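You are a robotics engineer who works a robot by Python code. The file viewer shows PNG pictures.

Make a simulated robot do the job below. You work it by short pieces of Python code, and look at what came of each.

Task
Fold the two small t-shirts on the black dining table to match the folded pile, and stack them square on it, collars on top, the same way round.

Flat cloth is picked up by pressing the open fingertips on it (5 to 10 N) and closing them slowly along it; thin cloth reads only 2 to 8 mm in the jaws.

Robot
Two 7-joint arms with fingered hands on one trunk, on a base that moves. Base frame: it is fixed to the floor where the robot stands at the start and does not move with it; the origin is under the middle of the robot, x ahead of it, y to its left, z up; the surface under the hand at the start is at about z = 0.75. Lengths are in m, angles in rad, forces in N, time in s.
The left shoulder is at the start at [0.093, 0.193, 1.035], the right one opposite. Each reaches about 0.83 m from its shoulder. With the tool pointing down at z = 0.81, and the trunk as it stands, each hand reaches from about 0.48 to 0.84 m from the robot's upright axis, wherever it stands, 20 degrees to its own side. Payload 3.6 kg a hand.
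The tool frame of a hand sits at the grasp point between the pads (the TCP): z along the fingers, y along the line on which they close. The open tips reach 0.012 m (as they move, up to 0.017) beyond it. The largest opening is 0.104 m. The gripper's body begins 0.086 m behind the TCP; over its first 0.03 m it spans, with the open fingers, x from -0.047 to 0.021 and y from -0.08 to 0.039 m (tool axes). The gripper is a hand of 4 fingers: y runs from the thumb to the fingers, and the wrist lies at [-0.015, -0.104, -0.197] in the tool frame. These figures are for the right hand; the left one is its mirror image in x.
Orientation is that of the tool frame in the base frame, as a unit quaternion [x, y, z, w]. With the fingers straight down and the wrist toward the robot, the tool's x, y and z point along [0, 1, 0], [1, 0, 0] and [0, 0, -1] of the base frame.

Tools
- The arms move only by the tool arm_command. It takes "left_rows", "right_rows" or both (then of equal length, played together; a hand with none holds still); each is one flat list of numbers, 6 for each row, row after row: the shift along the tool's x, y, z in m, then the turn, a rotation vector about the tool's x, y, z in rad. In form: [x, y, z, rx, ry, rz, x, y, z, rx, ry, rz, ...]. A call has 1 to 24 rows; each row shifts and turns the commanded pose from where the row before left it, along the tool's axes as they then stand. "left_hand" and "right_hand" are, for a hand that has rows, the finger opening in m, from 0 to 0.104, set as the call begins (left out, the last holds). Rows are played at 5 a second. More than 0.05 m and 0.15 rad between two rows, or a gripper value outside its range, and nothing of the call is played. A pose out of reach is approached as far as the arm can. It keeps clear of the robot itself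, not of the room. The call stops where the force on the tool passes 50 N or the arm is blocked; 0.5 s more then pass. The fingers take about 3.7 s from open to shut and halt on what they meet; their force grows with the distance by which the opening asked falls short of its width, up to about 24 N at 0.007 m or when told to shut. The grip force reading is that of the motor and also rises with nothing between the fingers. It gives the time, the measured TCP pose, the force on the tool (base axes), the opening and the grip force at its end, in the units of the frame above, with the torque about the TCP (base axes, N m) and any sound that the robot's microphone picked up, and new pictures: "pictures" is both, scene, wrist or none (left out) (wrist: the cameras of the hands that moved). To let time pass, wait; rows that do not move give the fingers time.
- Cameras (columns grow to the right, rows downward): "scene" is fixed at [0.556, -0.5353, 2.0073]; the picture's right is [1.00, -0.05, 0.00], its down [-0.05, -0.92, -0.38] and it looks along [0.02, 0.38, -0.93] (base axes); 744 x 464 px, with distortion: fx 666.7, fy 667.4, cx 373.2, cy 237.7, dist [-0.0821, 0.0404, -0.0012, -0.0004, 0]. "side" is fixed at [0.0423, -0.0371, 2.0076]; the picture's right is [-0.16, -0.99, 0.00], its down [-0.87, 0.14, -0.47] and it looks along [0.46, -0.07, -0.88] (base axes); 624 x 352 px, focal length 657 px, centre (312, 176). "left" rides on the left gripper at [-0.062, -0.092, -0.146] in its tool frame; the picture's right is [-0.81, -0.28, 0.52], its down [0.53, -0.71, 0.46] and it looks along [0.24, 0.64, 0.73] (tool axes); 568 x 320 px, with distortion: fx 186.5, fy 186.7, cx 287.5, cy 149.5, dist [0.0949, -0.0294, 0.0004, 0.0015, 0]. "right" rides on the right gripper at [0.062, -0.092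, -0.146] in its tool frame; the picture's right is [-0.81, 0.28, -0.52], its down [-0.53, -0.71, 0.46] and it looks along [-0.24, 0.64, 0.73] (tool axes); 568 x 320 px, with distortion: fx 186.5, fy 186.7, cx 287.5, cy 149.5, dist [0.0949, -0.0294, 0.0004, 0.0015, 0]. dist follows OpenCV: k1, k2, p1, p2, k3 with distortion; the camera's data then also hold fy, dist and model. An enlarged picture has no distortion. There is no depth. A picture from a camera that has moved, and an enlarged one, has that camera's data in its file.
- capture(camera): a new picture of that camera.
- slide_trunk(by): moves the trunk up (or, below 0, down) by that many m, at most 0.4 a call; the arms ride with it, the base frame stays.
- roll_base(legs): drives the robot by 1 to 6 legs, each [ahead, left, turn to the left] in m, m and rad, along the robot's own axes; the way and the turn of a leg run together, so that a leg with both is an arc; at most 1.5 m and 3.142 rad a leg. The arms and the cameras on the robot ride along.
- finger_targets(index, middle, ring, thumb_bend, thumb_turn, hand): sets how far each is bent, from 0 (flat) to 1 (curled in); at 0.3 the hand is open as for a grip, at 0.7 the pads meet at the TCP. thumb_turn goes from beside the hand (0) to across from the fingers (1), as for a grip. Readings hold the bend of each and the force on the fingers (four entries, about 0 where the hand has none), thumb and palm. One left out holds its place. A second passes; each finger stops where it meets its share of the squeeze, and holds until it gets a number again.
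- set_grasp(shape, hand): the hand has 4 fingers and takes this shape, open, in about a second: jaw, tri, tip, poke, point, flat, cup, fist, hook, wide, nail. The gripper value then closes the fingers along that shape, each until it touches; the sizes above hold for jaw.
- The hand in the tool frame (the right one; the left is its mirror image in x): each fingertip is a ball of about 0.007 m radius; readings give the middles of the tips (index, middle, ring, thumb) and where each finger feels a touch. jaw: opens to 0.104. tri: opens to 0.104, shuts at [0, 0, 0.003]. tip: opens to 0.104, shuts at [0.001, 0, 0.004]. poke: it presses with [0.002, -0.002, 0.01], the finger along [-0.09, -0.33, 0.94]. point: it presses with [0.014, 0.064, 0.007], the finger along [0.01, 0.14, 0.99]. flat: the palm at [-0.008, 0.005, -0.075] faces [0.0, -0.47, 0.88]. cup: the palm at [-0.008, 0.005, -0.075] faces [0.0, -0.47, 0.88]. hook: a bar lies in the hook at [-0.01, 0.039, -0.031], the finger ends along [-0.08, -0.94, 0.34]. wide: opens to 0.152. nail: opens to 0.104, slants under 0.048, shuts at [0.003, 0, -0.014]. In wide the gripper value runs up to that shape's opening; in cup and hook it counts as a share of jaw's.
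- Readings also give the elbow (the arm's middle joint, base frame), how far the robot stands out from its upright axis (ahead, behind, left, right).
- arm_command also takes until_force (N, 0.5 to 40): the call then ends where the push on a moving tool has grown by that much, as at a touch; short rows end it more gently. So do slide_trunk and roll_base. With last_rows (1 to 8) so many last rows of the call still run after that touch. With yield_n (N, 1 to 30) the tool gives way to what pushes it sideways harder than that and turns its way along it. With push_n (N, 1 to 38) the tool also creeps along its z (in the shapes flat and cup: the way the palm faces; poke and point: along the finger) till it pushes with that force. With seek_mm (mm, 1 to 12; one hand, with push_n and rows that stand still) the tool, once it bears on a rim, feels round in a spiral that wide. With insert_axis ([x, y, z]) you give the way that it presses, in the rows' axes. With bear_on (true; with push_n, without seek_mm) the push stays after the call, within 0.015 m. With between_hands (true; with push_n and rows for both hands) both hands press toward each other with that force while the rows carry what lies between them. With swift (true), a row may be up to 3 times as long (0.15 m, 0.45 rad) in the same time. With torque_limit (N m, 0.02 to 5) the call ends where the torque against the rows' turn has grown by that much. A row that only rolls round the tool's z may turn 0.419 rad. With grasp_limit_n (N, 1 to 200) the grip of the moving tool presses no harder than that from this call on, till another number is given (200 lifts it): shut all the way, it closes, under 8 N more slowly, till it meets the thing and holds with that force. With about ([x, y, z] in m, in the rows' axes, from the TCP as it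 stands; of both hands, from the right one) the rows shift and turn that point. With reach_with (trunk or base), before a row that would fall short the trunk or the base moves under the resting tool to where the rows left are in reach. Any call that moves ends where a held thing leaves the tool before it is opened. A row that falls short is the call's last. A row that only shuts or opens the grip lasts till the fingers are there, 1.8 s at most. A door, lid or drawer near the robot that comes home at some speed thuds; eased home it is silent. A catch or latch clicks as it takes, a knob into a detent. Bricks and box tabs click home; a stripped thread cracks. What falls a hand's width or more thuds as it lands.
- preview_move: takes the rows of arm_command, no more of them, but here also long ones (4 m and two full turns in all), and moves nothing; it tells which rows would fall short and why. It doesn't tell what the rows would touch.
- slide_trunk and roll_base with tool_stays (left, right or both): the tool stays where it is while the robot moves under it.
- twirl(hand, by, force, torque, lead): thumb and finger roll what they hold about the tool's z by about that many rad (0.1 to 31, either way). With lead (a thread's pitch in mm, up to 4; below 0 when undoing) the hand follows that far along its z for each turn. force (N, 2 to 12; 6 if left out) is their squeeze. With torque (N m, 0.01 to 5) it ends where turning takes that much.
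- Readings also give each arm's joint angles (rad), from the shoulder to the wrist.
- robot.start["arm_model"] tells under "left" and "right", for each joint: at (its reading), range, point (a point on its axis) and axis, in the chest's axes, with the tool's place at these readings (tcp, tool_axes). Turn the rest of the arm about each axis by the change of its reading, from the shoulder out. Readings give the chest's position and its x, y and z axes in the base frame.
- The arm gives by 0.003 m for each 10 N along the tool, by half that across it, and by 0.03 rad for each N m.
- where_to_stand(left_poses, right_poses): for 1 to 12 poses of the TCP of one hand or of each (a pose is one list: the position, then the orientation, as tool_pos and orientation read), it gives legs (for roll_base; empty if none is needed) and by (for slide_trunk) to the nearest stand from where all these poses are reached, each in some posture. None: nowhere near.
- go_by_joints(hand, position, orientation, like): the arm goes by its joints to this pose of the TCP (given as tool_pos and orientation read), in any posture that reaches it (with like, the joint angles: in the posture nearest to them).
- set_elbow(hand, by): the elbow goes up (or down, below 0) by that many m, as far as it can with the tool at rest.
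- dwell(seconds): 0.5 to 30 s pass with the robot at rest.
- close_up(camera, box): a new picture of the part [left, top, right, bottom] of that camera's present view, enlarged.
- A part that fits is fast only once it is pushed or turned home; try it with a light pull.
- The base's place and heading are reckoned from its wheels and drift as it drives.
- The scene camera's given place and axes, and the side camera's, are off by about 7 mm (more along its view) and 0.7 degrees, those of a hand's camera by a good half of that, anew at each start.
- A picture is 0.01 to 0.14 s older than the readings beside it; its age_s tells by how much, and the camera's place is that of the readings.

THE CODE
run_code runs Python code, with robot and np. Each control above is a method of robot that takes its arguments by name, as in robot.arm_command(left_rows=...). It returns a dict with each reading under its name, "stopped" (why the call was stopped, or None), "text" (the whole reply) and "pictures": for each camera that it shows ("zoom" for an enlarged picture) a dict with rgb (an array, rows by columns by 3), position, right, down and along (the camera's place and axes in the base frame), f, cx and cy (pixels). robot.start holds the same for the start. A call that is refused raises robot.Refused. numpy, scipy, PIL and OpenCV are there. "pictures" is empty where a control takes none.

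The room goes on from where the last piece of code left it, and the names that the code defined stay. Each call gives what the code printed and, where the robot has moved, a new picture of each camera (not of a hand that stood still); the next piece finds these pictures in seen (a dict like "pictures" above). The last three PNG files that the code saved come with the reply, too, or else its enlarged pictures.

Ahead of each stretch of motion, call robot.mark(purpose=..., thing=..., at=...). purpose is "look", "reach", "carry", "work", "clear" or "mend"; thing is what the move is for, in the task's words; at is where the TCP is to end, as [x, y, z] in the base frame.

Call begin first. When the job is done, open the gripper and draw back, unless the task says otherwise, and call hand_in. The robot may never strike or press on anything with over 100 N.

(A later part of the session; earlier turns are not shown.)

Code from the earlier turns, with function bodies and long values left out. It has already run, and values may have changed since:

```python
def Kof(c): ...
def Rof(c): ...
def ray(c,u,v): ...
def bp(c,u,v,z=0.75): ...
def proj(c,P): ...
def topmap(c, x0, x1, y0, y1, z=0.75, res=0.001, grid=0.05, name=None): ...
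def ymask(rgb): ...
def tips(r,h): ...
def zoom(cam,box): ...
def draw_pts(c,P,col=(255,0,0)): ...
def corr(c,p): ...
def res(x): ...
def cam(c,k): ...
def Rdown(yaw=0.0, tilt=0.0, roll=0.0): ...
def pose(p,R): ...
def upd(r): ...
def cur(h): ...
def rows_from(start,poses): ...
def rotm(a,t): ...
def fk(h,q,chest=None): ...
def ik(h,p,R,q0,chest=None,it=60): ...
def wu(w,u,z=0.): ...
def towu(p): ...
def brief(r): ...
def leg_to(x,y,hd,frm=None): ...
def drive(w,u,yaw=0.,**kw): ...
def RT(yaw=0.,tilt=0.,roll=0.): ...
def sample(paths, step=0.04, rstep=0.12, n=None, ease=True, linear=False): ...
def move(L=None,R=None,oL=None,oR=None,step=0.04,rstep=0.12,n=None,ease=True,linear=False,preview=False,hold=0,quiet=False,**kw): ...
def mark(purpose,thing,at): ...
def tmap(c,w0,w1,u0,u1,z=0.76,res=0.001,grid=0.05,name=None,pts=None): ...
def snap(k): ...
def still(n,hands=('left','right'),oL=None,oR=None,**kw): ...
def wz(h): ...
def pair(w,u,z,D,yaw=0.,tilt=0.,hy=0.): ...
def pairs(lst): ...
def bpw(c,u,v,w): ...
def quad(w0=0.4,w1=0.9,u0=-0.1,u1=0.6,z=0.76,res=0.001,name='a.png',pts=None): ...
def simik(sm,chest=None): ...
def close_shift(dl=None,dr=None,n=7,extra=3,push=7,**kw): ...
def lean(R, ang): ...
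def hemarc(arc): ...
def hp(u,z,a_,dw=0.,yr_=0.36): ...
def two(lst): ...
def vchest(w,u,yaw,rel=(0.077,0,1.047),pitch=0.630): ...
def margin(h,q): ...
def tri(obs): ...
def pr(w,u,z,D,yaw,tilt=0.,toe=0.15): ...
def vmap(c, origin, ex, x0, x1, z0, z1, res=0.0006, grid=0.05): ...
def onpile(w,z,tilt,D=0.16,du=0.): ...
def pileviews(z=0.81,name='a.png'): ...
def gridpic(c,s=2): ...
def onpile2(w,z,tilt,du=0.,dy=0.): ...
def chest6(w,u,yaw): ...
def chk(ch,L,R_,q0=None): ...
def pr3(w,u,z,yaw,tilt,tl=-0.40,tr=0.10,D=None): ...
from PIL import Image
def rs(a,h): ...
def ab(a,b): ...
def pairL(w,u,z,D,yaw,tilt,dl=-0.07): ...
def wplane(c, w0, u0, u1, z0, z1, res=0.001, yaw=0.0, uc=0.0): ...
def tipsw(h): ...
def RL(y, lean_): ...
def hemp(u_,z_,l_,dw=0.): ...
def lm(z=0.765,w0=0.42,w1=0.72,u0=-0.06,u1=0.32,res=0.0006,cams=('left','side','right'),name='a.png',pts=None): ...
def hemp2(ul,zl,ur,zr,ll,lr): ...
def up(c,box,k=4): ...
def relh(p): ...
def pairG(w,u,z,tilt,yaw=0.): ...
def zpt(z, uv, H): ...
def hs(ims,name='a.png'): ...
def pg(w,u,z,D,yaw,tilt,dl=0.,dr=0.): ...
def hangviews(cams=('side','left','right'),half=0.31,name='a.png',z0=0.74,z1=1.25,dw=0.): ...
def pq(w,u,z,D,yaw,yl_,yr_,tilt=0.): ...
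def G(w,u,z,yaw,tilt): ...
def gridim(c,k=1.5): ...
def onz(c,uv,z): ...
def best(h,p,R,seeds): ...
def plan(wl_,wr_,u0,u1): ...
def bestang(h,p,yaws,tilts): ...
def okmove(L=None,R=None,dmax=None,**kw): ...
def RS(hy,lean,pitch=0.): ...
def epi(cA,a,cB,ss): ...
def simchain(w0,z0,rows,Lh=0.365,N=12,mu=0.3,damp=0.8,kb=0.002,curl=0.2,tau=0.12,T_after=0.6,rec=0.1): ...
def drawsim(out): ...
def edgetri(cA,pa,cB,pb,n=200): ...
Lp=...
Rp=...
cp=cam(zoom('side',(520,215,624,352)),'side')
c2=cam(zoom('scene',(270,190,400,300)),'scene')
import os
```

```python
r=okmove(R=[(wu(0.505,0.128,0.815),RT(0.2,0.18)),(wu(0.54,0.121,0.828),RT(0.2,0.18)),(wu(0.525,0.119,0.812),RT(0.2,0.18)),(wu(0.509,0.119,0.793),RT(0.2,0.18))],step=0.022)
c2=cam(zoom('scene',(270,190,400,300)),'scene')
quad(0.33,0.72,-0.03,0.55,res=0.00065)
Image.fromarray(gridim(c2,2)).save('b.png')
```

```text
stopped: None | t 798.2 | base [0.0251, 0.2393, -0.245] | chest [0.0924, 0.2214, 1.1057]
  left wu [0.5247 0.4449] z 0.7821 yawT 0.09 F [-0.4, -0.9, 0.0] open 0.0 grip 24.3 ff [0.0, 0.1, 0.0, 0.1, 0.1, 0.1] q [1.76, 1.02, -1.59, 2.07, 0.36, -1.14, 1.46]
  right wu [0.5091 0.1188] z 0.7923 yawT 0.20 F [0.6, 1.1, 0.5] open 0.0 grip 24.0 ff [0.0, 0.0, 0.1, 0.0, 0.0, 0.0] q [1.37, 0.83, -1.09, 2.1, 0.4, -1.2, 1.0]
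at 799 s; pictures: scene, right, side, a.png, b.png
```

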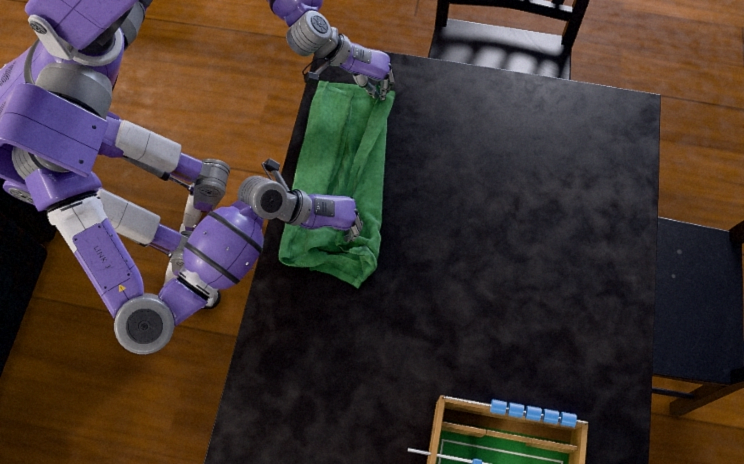

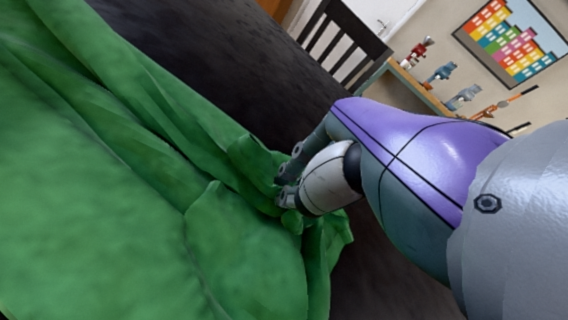

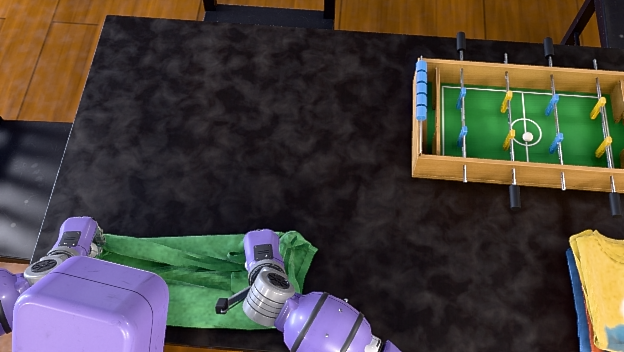

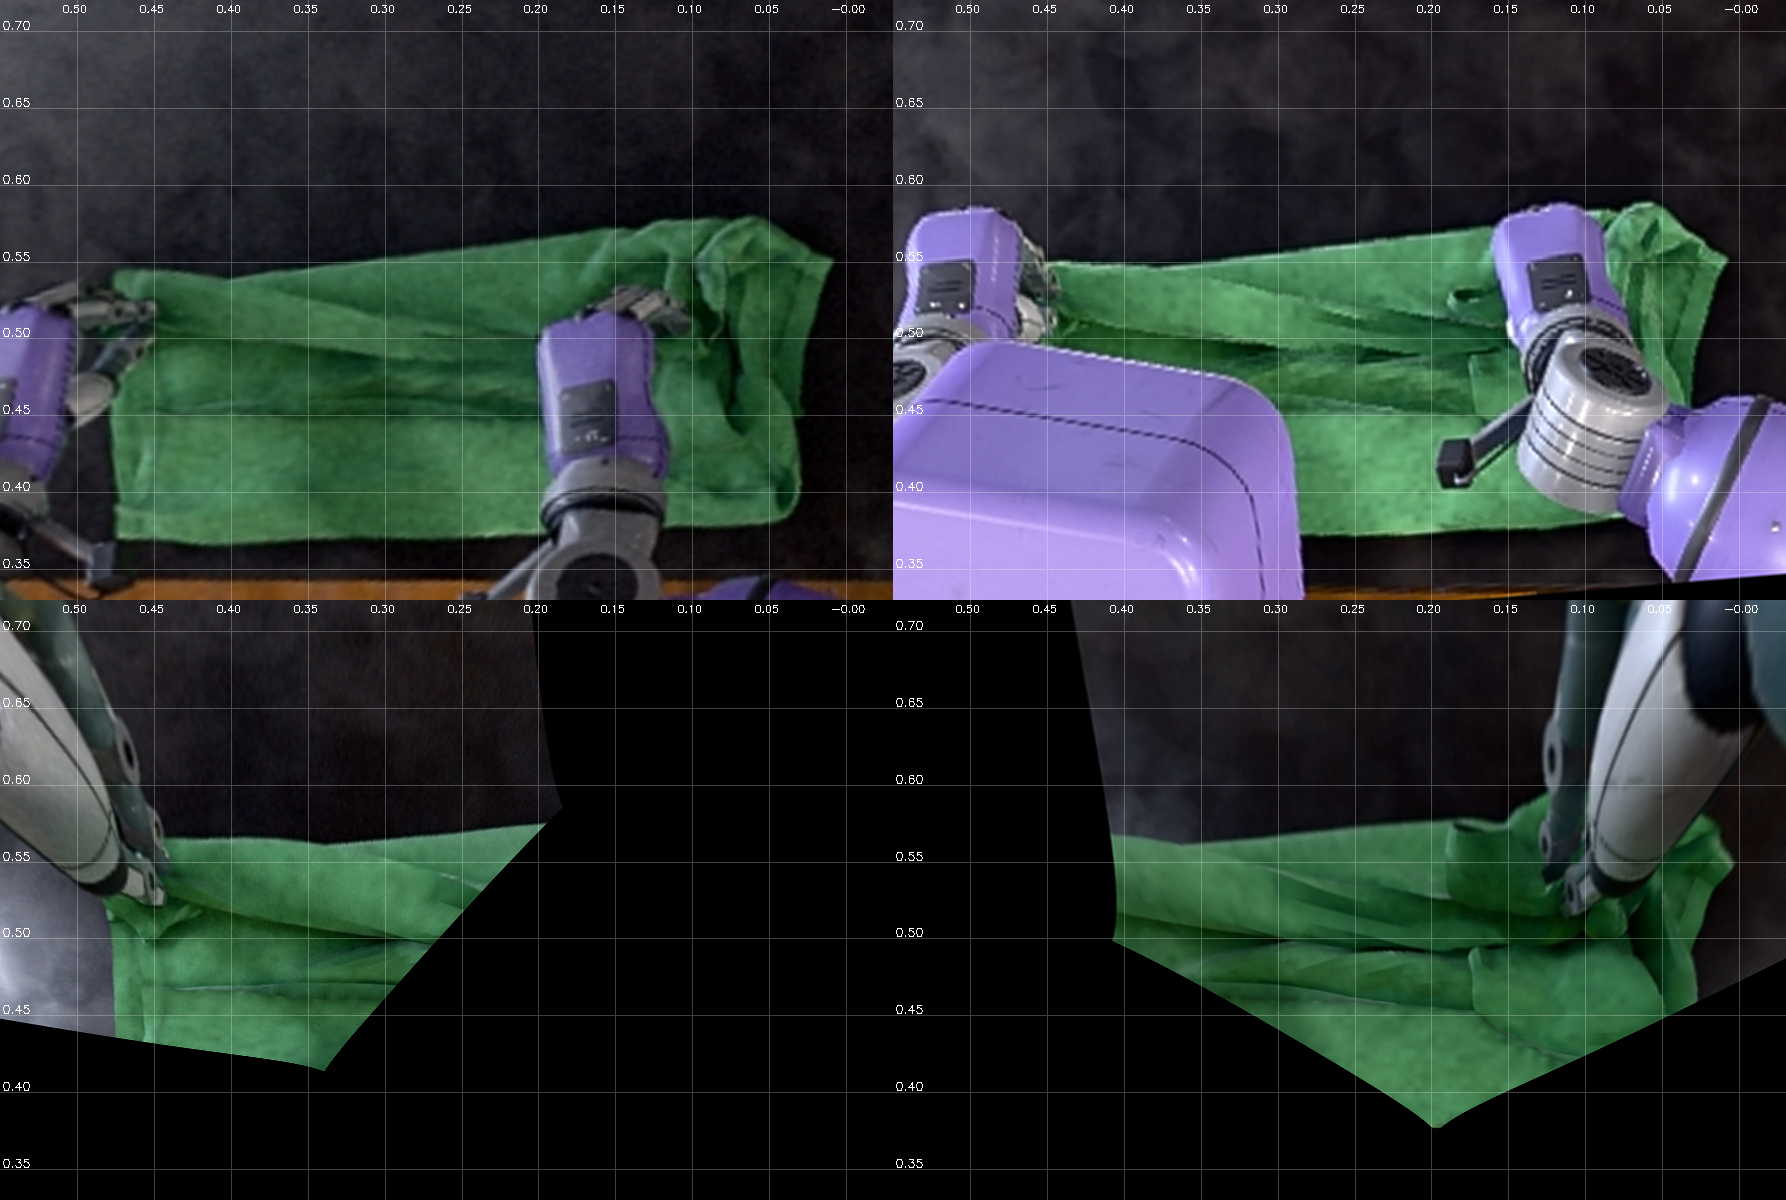

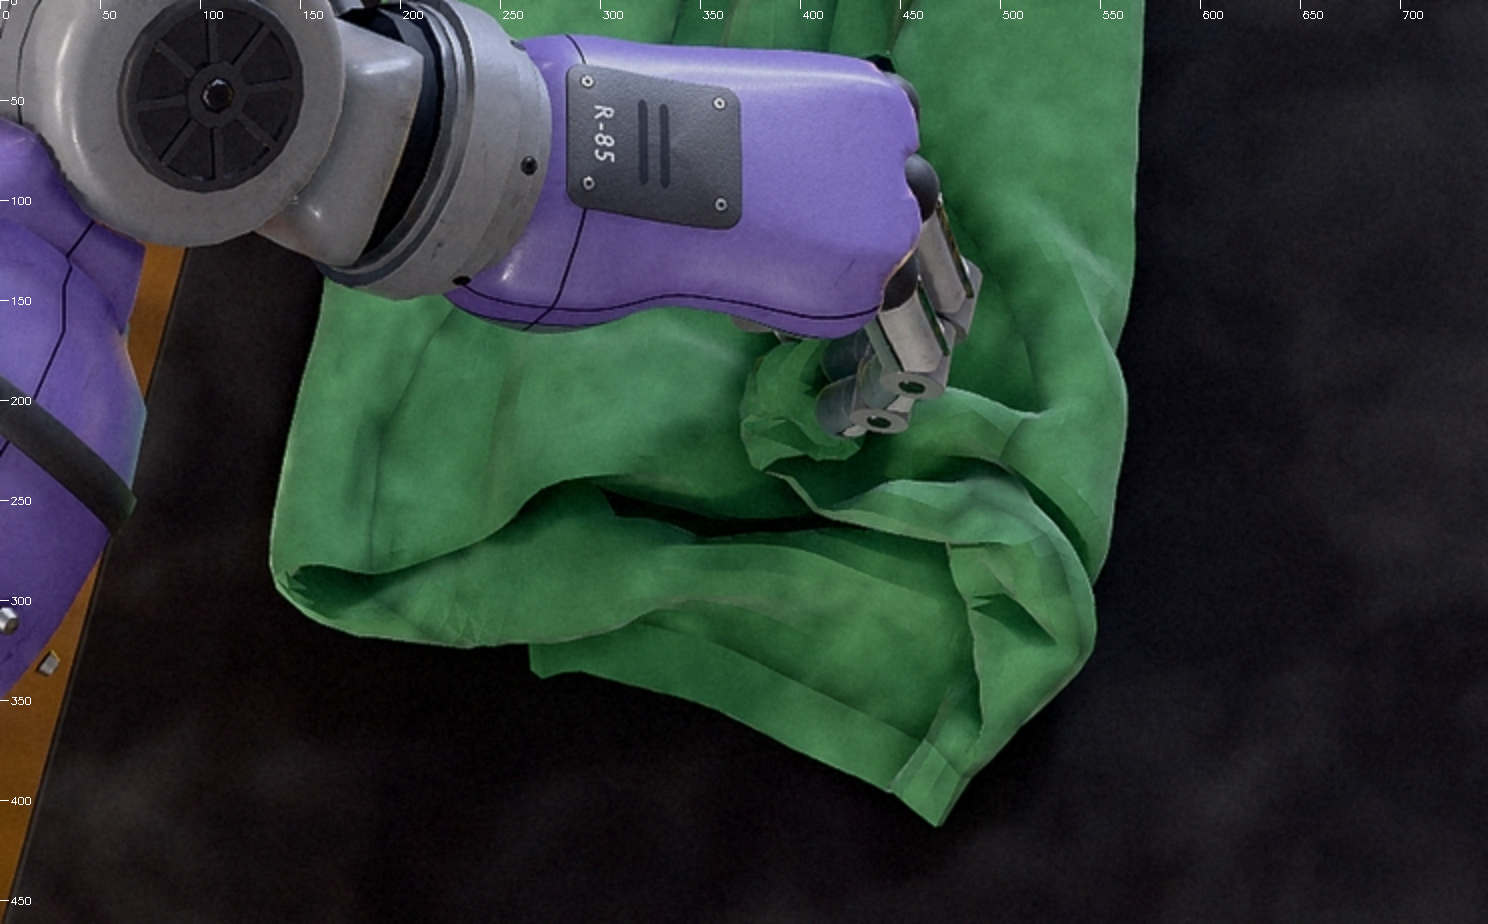

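```python
mark('clear','green t-shirt',wu(0.47,0.28,0.84))
r=okmove(L=[(wu(0.505,0.445,0.781),RT(0.09,0.05)),(wu(0.482,0.445,0.782),RT(0.09,-0.08))],R=[(wu(0.488,0.119,0.793),RT(0.2,0.05)),(wu(0.464,0.119,0.794),RT(0.22,-0.08))],oL=0.036,oR=0.04,n=8,ease=False)
r=okmove(L=[(wu(0.472,0.446,0.80),RT(0.05,-0.08)),(wu(0.46,0.46,0.85),RT(-0.25,-0.04))],R=[(wu(0.456,0.119,0.815),RT(0.24,-0.08)),(wu(0.47,0.135,0.865),RT(0.42,-0.04))])
quad(0.33,0.72,-0.03,0.55,res=0.00065)
```

```text
stopped: None | t 800.8 | base [0.0251, 0.2393, -0.245] | chest [0.0927, 0.2215, 1.1048]
  left wu [0.4825 0.4452] z 0.782 yawT 0.09 F [0.4, -0.2, 0.3] open 0.0374 grip 0.1 ff [0.1, 0.0, 0.0, 0.1, 0.0, 0.0] q [1.83, 1.05, -1.56, 2.08, 0.75, -1.21, 1.29]
  right wu [0.4644 0.1194] z 0.7943 yawT 0.22 F [0.8, 0.2, 0.3] open 0.0403 grip 0.1 ff [0.1, 0.0, 0.0, 0.0, 0.1, 0.1] q [1.48, 0.82, -1.11, 2.13, 0.71, -1.4, 0.94]
stopped: None | t 802.5 | base [0.0251, 0.2393, -0.245] | chest [0.0927, 0.2214, 1.1048]
  left wu [0.4602 0.4593] z 0.8502 yawT -0.25 F [0.4, -0.6, 0.3] open 0.0374 grip 0.1 ff [0.1, 0.0, 0.0, 0.1, 0.1, 0.1] q [1.94, 1.24, -1.48, 2.19, 1.02, -1.08, 0.82]
  right wu [0.4698 0.1354] z 0.866 yawT 0.42 F [0.5, 0.4, 0.3] open 0.0403 grip 0.1 ff [0.0, 0.1, 0.0, 0.0, 0.1, 0.1] q [1.61, 0.81, -1.02, 2.15, 0.92, -1.43, 0.74]
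at 802 s; pictures: scene, right, left, side, a.png
```

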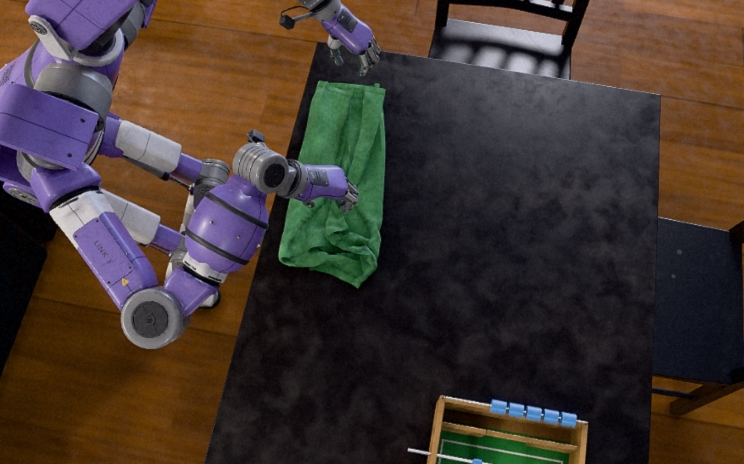

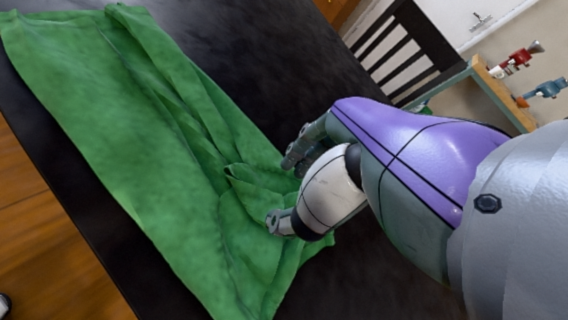

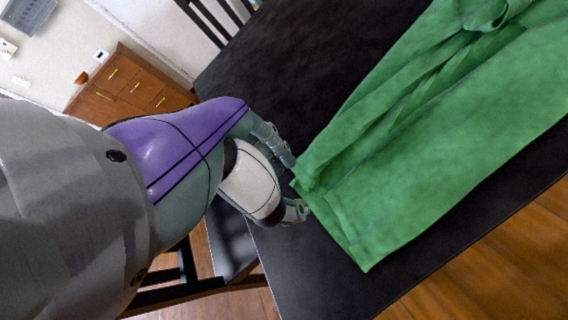

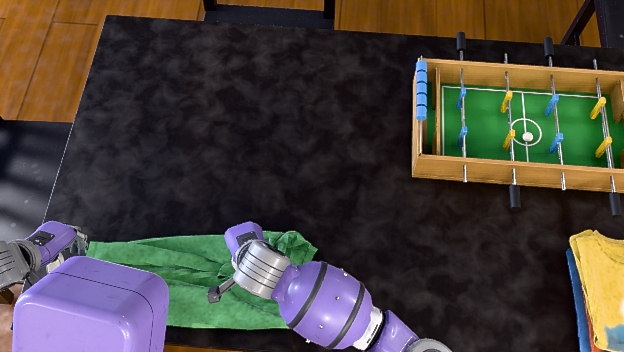

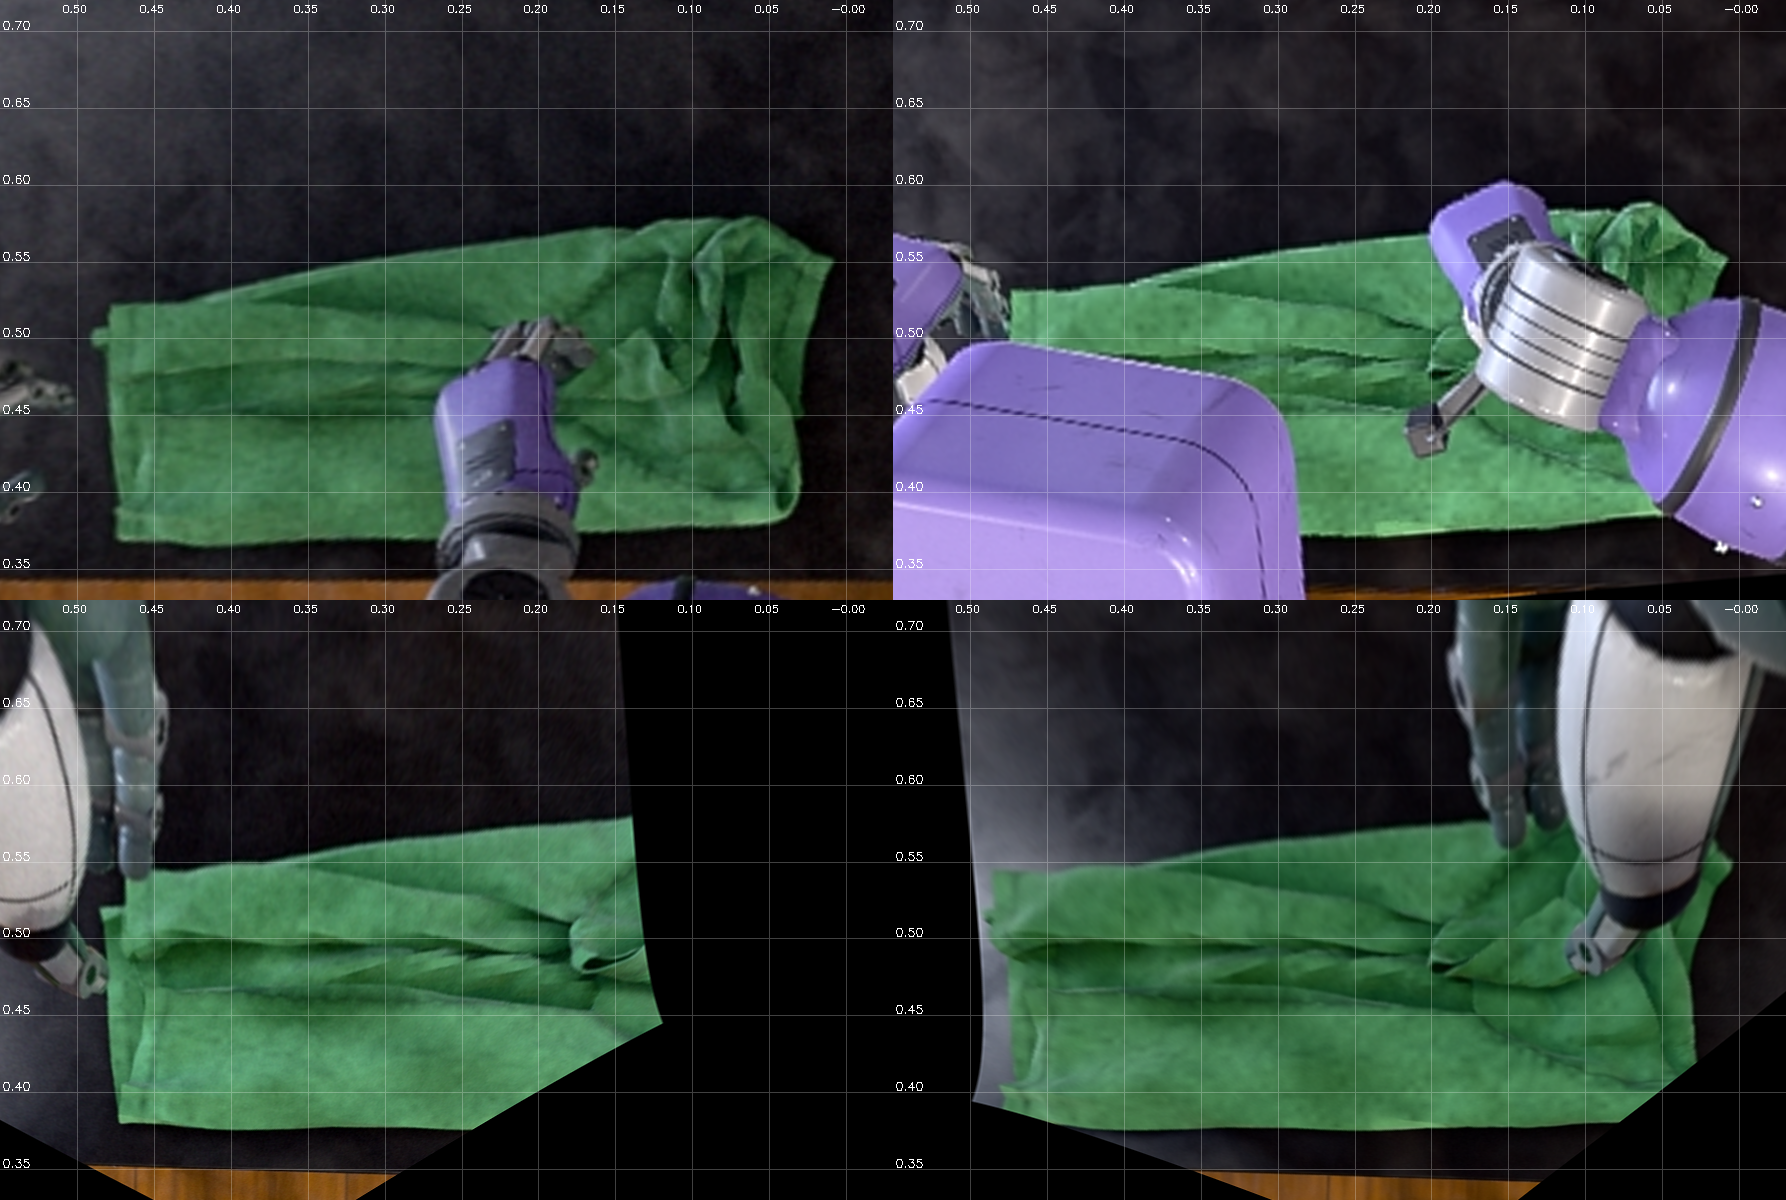

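```python
c1=cam(zoom('scene',(300,65,400,135)),'scene'); c2=cam(zoom('left',(270,120,410,290)),'left')
Image.fromarray(gridim(c1,2)).save('a.png')
hs([tmap(c1,0.35,0.56,0.36,0.52,z=0.765,res=0.0003,grid=0.02),tmap(c2,0.35,0.56,0.36,0.52,z=0.765,res=0.0003,grid=0.02),tmap(cam(zoom('right',(0,0,170,110)),'right'),0.35,0.56,0.36,0.52,z=0.765,res=0.0003,grid=0.02)],'b.png')
```

```text
at 802 s; pictures: a.png, b.png
```

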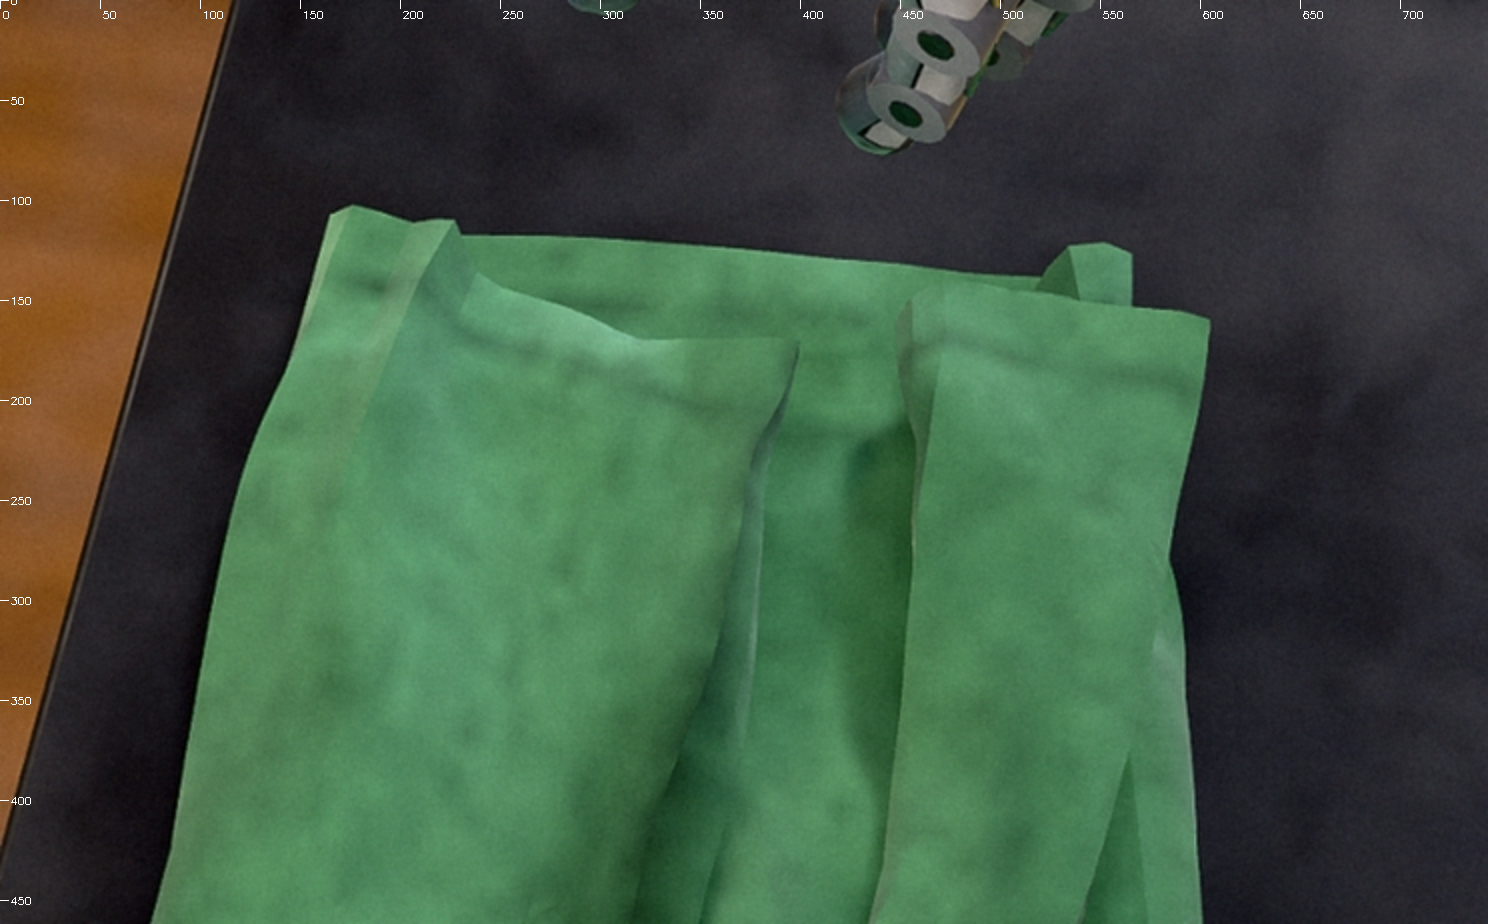

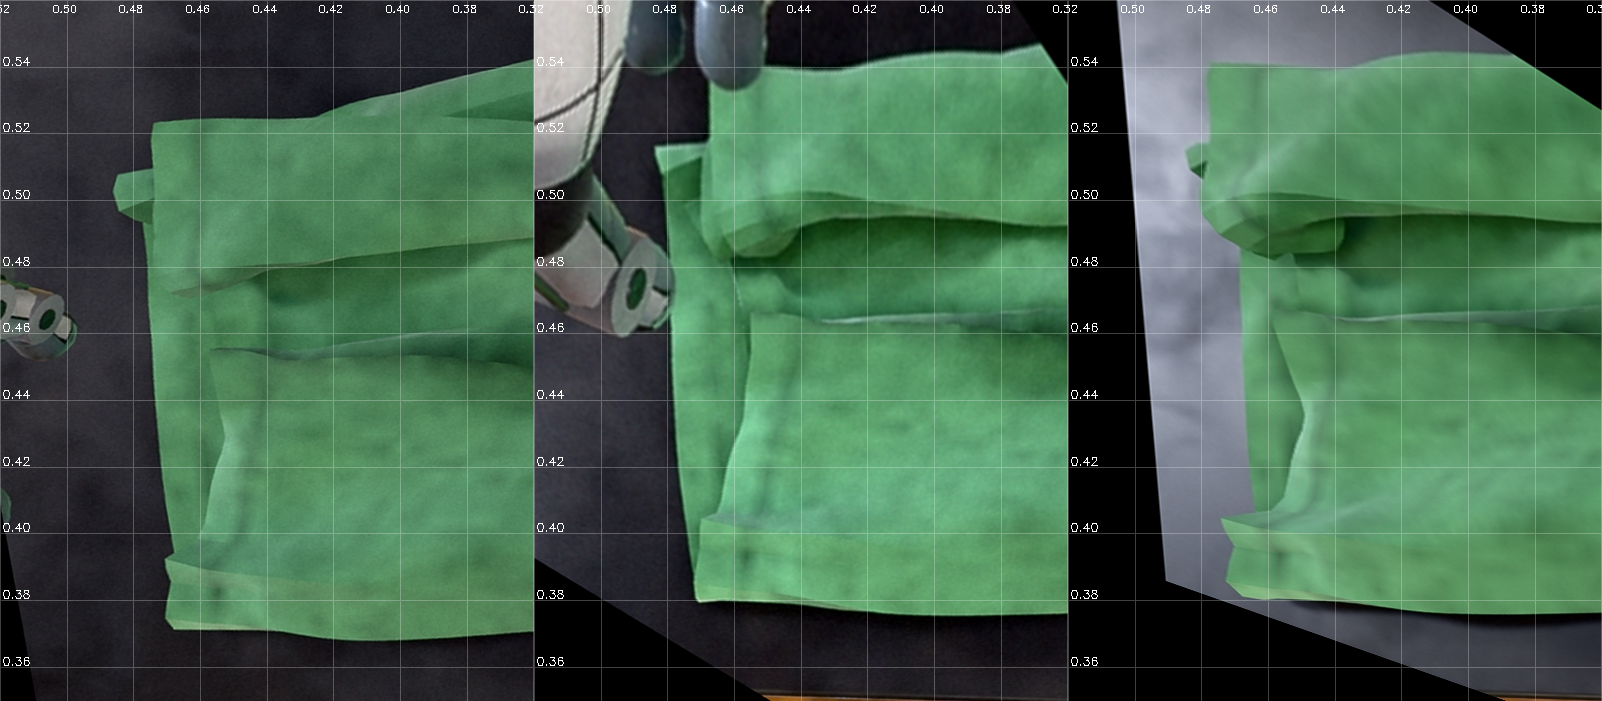

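```python
wl,wr,yl,yr=0.404,0.508,-1.45,1.30
mark('reach','green t-shirt',wu(0.456,0.454,0.77))
r=okmove(L=[(wu(0.425,0.465,0.85),RT(-0.8,0.0)),(wu(0.406,0.452,0.825),RT(-1.35,0.0)),(wu(wl,0.449,0.795),RT(yl,0.0))],
         R=[(wu(0.52,0.27,0.87),RT(0.85,0.0)),(wu(0.515,0.42,0.84),RT(1.22,0.0)),(wu(wr,0.458,0.80),RT(yr,0.0))],oL=0.042,oR=0.042)
if r:
    pts=[t[:2] for t in tipsw('left')+tipsw('right')]; print(tipsw('left'),tipsw('right'))
    quad(0.33,0.6,0.3,0.56,z=0.765,res=0.0004,pts=pts)
```

```text
stopped: None | t 805.6 | base [0.0251, 0.2393, -0.245] | chest [0.0926, 0.2215, 1.1051]
  left wu [0.4036 0.4495] z 0.7944 yawT -1.45 F [0.0, -0.7, 0.3] open 0.042 grip 0.0 ff [0.0, 0.0, 0.1, 0.0, 0.1, 0.1] q [1.85, 1.25, -1.55, 1.94, 1.92, -0.93, -0.98]
  right wu [0.5086 0.4576] z 0.798 yawT 1.30 F [0.5, 0.4, 0.2] open 0.0423 grip 0.0 ff [0.0, 0.1, 0.0, 0.1, 0.0, 0.0] q [1.82, -0.1, -1.39, 1.05, 1.31, -0.96, -0.21]
[[0.401, 0.421, 0.79], [0.418, 0.423, 0.79], [0.433, 0.425, 0.794], [0.4, 0.477, 0.791]] [[0.51, 0.486, 0.794], [0.527, 0.481, 0.795], [0.543, 0.477, 0.797], [0.5, 0.43, 0.795]]
at 806 s; pictures: scene, right, left, side, a.png
```

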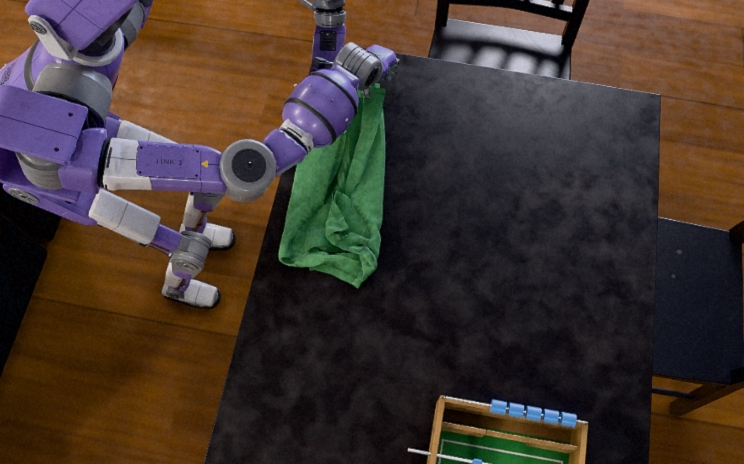

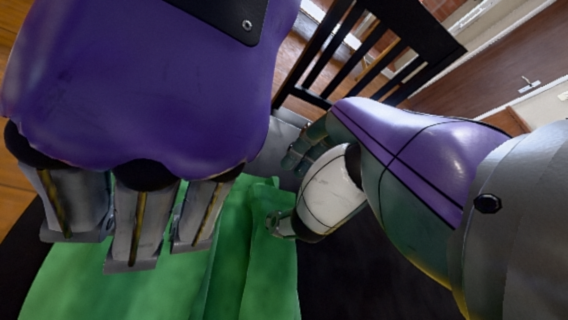

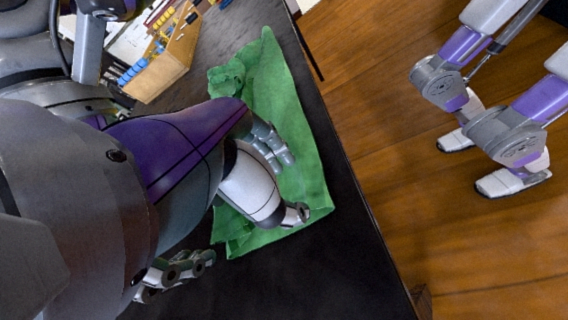

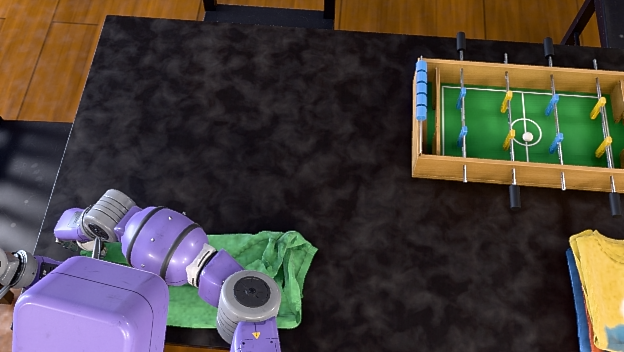

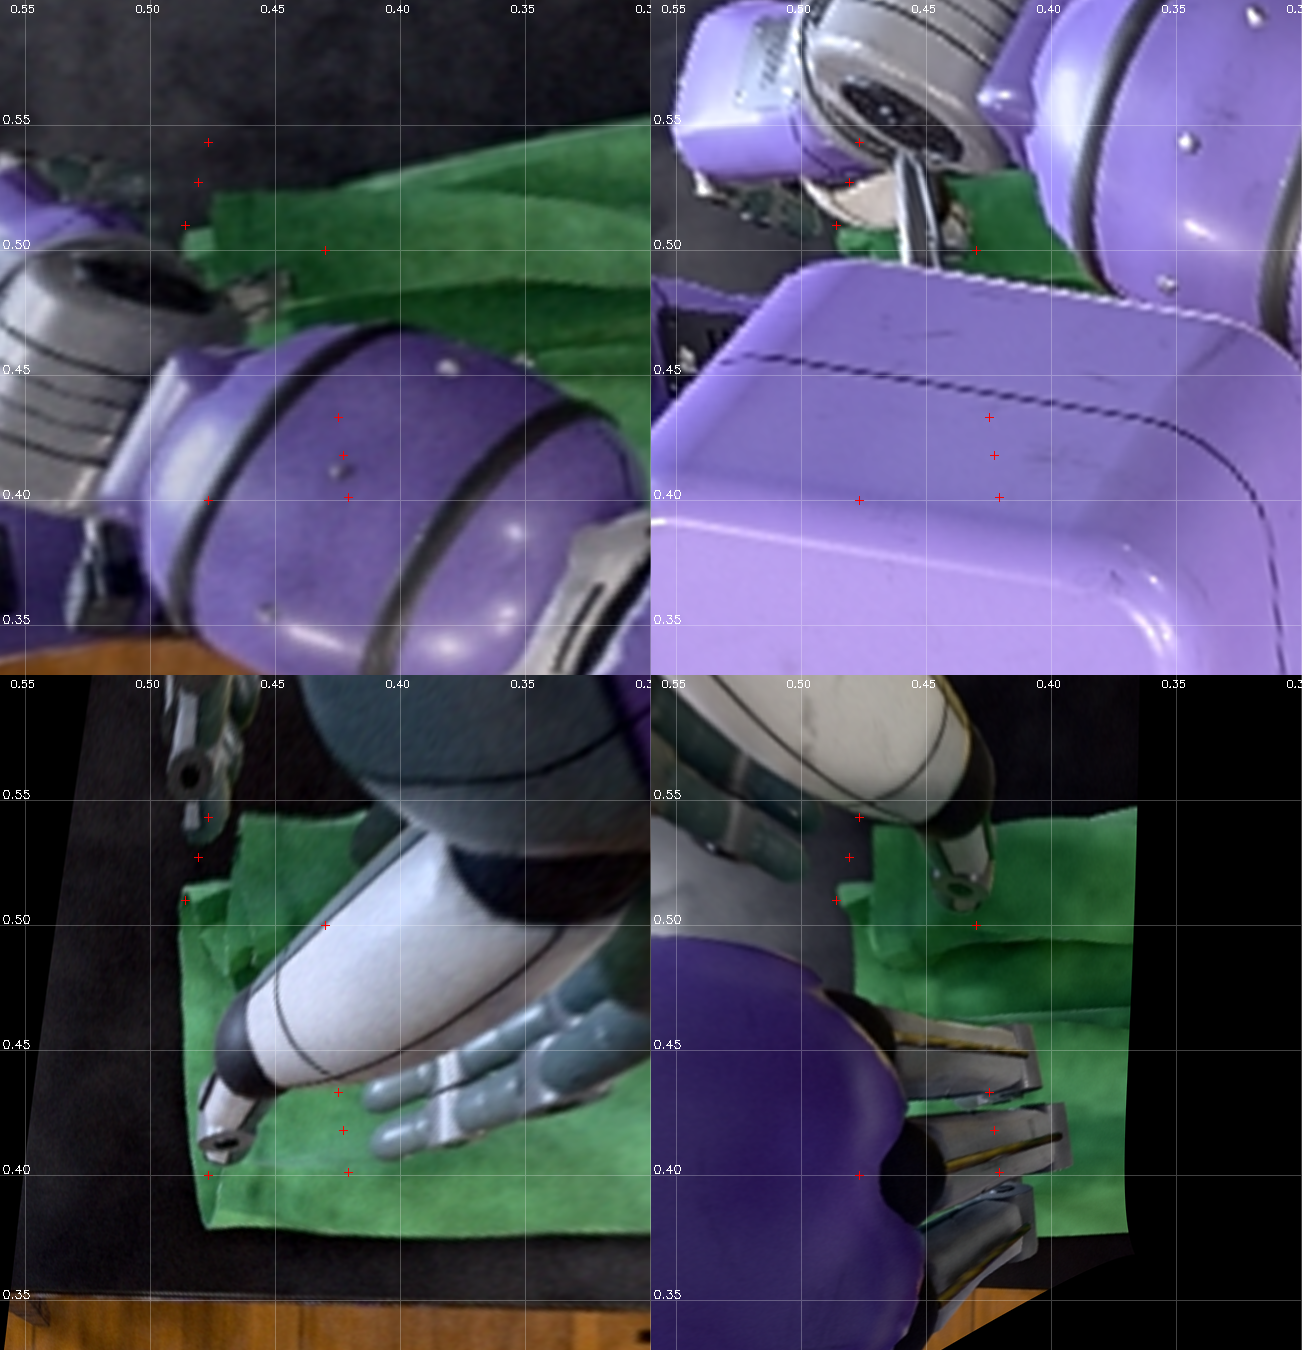

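```python
okmove(L=[(wu(wl,0.450,0.779),RT(yl,0.0))],R=[(wu(wr,0.459,0.782),RT(yr,0.0))],quiet=True,n=2)
still(7,push_n=7); print(tipsw('left'),tipsw('right'))
close_shift(0.02,-0.02,n=8)
mark('work','green t-shirt',wu(0.485,0.062,0.80))
pl,pr_=towu(cur('left')[0]),towu(cur('right')[0]); print(pl,pr_)
wl,wr=0.4055,0.505
r=okmove(**two([hemp2(0.428,0.795,0.436,0.795,0.0,0.0),hemp2(0.408,0.85,0.415,0.85,0.04,0.04)]),step=0.025)
c1=cam(zoom('left',(160,100,400,300)),'left'); c2=cam(zoom('right',(160,100,400,300)),'right')
Image.fromarray(np.hstack([gridim(c1,1.6),gridim(c2,1.6)])).save('a.png')
```

```text
stopped: None | t 808.4 | base [0.0251, 0.2393, -0.245] | chest [0.0919, 0.2215, 1.1056]
  left wu [0.4038 0.4493] z 0.7654 yawT -1.45 F [-0.8, 0.4, 7.2] open 0.0409 grip 0.0 ff [0.0, 0.0, 0.0, 0.0, 0.1, 0.1] q [1.78, 1.23, -1.57, 1.9, 1.91, -0.87, -1.03]
  right wu [0.5074 0.4589] z 0.7668 yawT 1.30 F [0.5, 0.2, 4.2] open 0.0427 grip 0.2 ff [0.0, 0.0, 0.0, 0.1, 0.1, 0.0] q [1.8, -0.12, -1.47, 1.0, 1.35, -0.88, -0.25]
[[0.401, 0.422, 0.762], [0.418, 0.424, 0.761], [0.434, 0.425, 0.765], [0.401, 0.478, 0.762]] [[0.509, 0.487, 0.762], [0.526, 0.483, 0.764], [0.542, 0.478, 0.766], [0.499, 0.431, 0.764]]
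stopped: None | t 811.1 | base [0.0251, 0.2393, -0.245] | chest [0.0918, 0.2215, 1.1055]
  left wu [0.4063 0.4298] z 0.7652 yawT -1.44 F [-0.8, 0.1, 5.4] open 0.0 grip 23.8 ff [0.0, 0.1, 0.1, 0.0, 0.0, 0.0] q [1.79, 1.18, -1.57, 1.92, 1.85, -0.85, -0.93]
  right wu [0.5023 0.4404] z 0.7671 yawT 1.30 F [0.3, 1.4, 6.2] open 0.0 grip 24.3 ff [0.1, 0.1, 0.0, 0.1, 0.0, 0.0] q [1.79, -0.04, -1.47, 1.12, 1.32, -0.88, -0.2]
left [[-0.0056, 0.0015, 0.0044], [0.013, 0.0027, 0.0039], [0.028, 0.0, 0.0003], [0.0008, -0.0119, 0.0036]]
right [[0.0073, 0.0047, 0.005], [-0.0101, 0.0031, 0.0049], [-0.0283, -0.0006, -0.0003], [-0.0004, -0.0088, 0.0028]]
[0.40630088 0.42982352] [0.50234106 0.44043873]
stopped: None | t 812.6 | base [0.0251, 0.2393, -0.245] | chest [0.0928, 0.2214, 1.1041]
  left wu [0.4037 0.4081] z 0.8479 yawT -1.45 F [0.1, -0.6, -0.4] open 0.0 grip 24.0 ff [0.0, 0.0, 0.0, 0.1, 0.1, 0.1] q [1.95, 1.18, -1.48, 2.05, 1.83, -1.03, -0.7]
  right wu [0.5075 0.414 ] z 0.8463 yawT 1.30 F [0.6, 0.4, 0.1] open 0.0 grip 23.2 ff [0.0, 0.0, 0.0, 0.1, 0.0, 0.0] q [1.91, 0.09, -1.4, 1.3, 1.4, -0.97, -0.14]
at 813 s; pictures: scene, right, left, side, a.png
```

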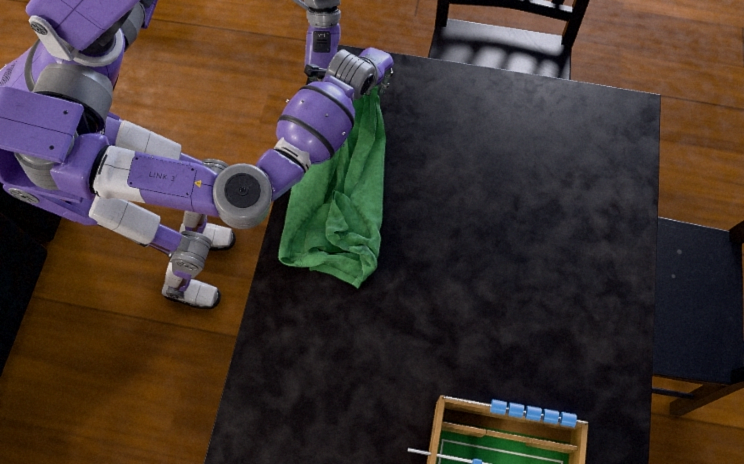

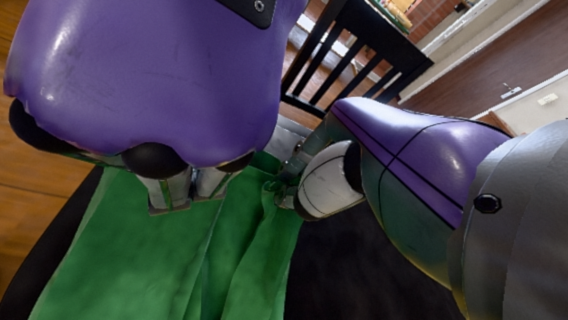

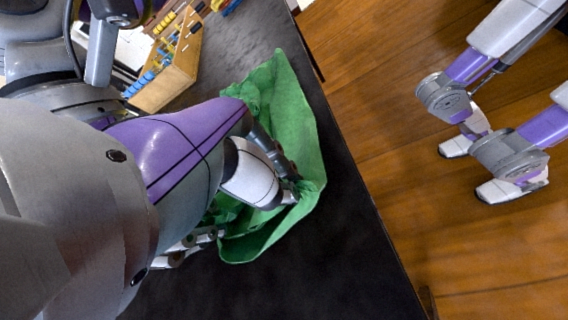

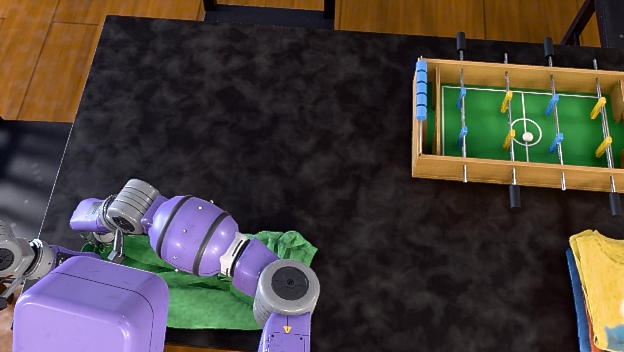

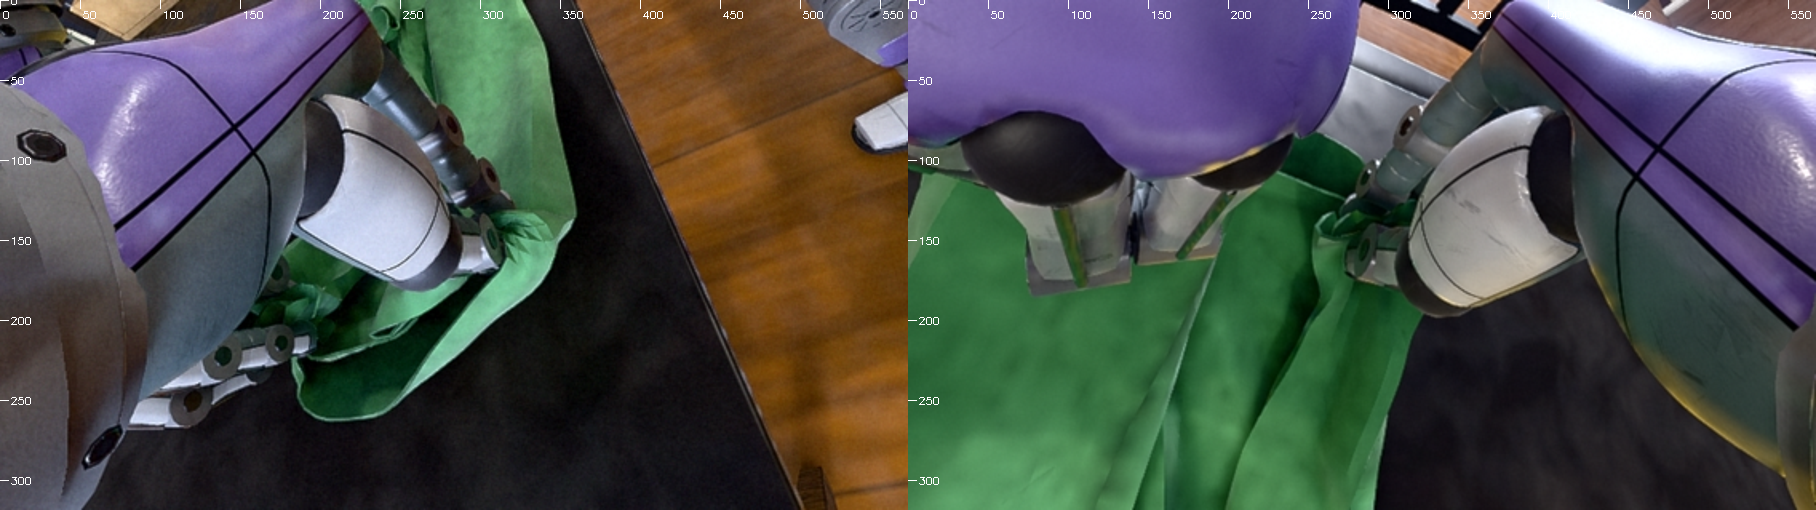

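```python
def hp(u_,z_,dw,ll,lr,du=0.003): return (wu(wl-0.002+dw,u_-du,z_),RL(yl,ll)),(wu(wr+0.002+dw,u_+du,z_),RL(yr,lr))
arc=[(0.36,0.908,0.004,.08,.1),(0.303,0.938,0.009,.13,.16),(0.245,0.949,0.014,.18,.23),(0.187,0.951,0.019,.22,.28),(0.152,0.94,0.022,.26,.33),(0.123,0.922,0.025,.29,.37),(0.083,0.866,0.028,.33,.42),(0.066,0.822,0.03,.35,.45),(0.063,0.80,0.03,.35,.45)]
r=okmove(**two([hp(*x) for x in arc]),step=0.035)
if r: quad(0.33,0.66,-0.08,0.34,z=0.78,res=0.0005)
```

```text
stopped: None | t 816.6 | base [0.0251, 0.2393, -0.245] | chest [0.0927, 0.2216, 1.1049]
  left wu [0.4332 0.0604] z 0.7991 yawT -1.44 F [-0.3, -0.3, 0.6] open 0.0 grip 24.4 ff [0.0, 0.0, 0.0, 0.0, 0.0, 0.0] q [2.0, -0.1, -1.62, 1.29, 1.42, -1.19, -0.06]
  right wu [0.5368 0.0662] z 0.801 yawT 1.28 F [0.4, 0.9, 0.6] open 0.0 grip 23.6 ff [0.0, 0.1, 0.0, 0.0, 0.0, 0.0] q [1.46, 0.82, -0.93, 1.24, 2.17, -1.14, -1.25]
at 820 s; pictures: scene, right, left, side, a.png
```

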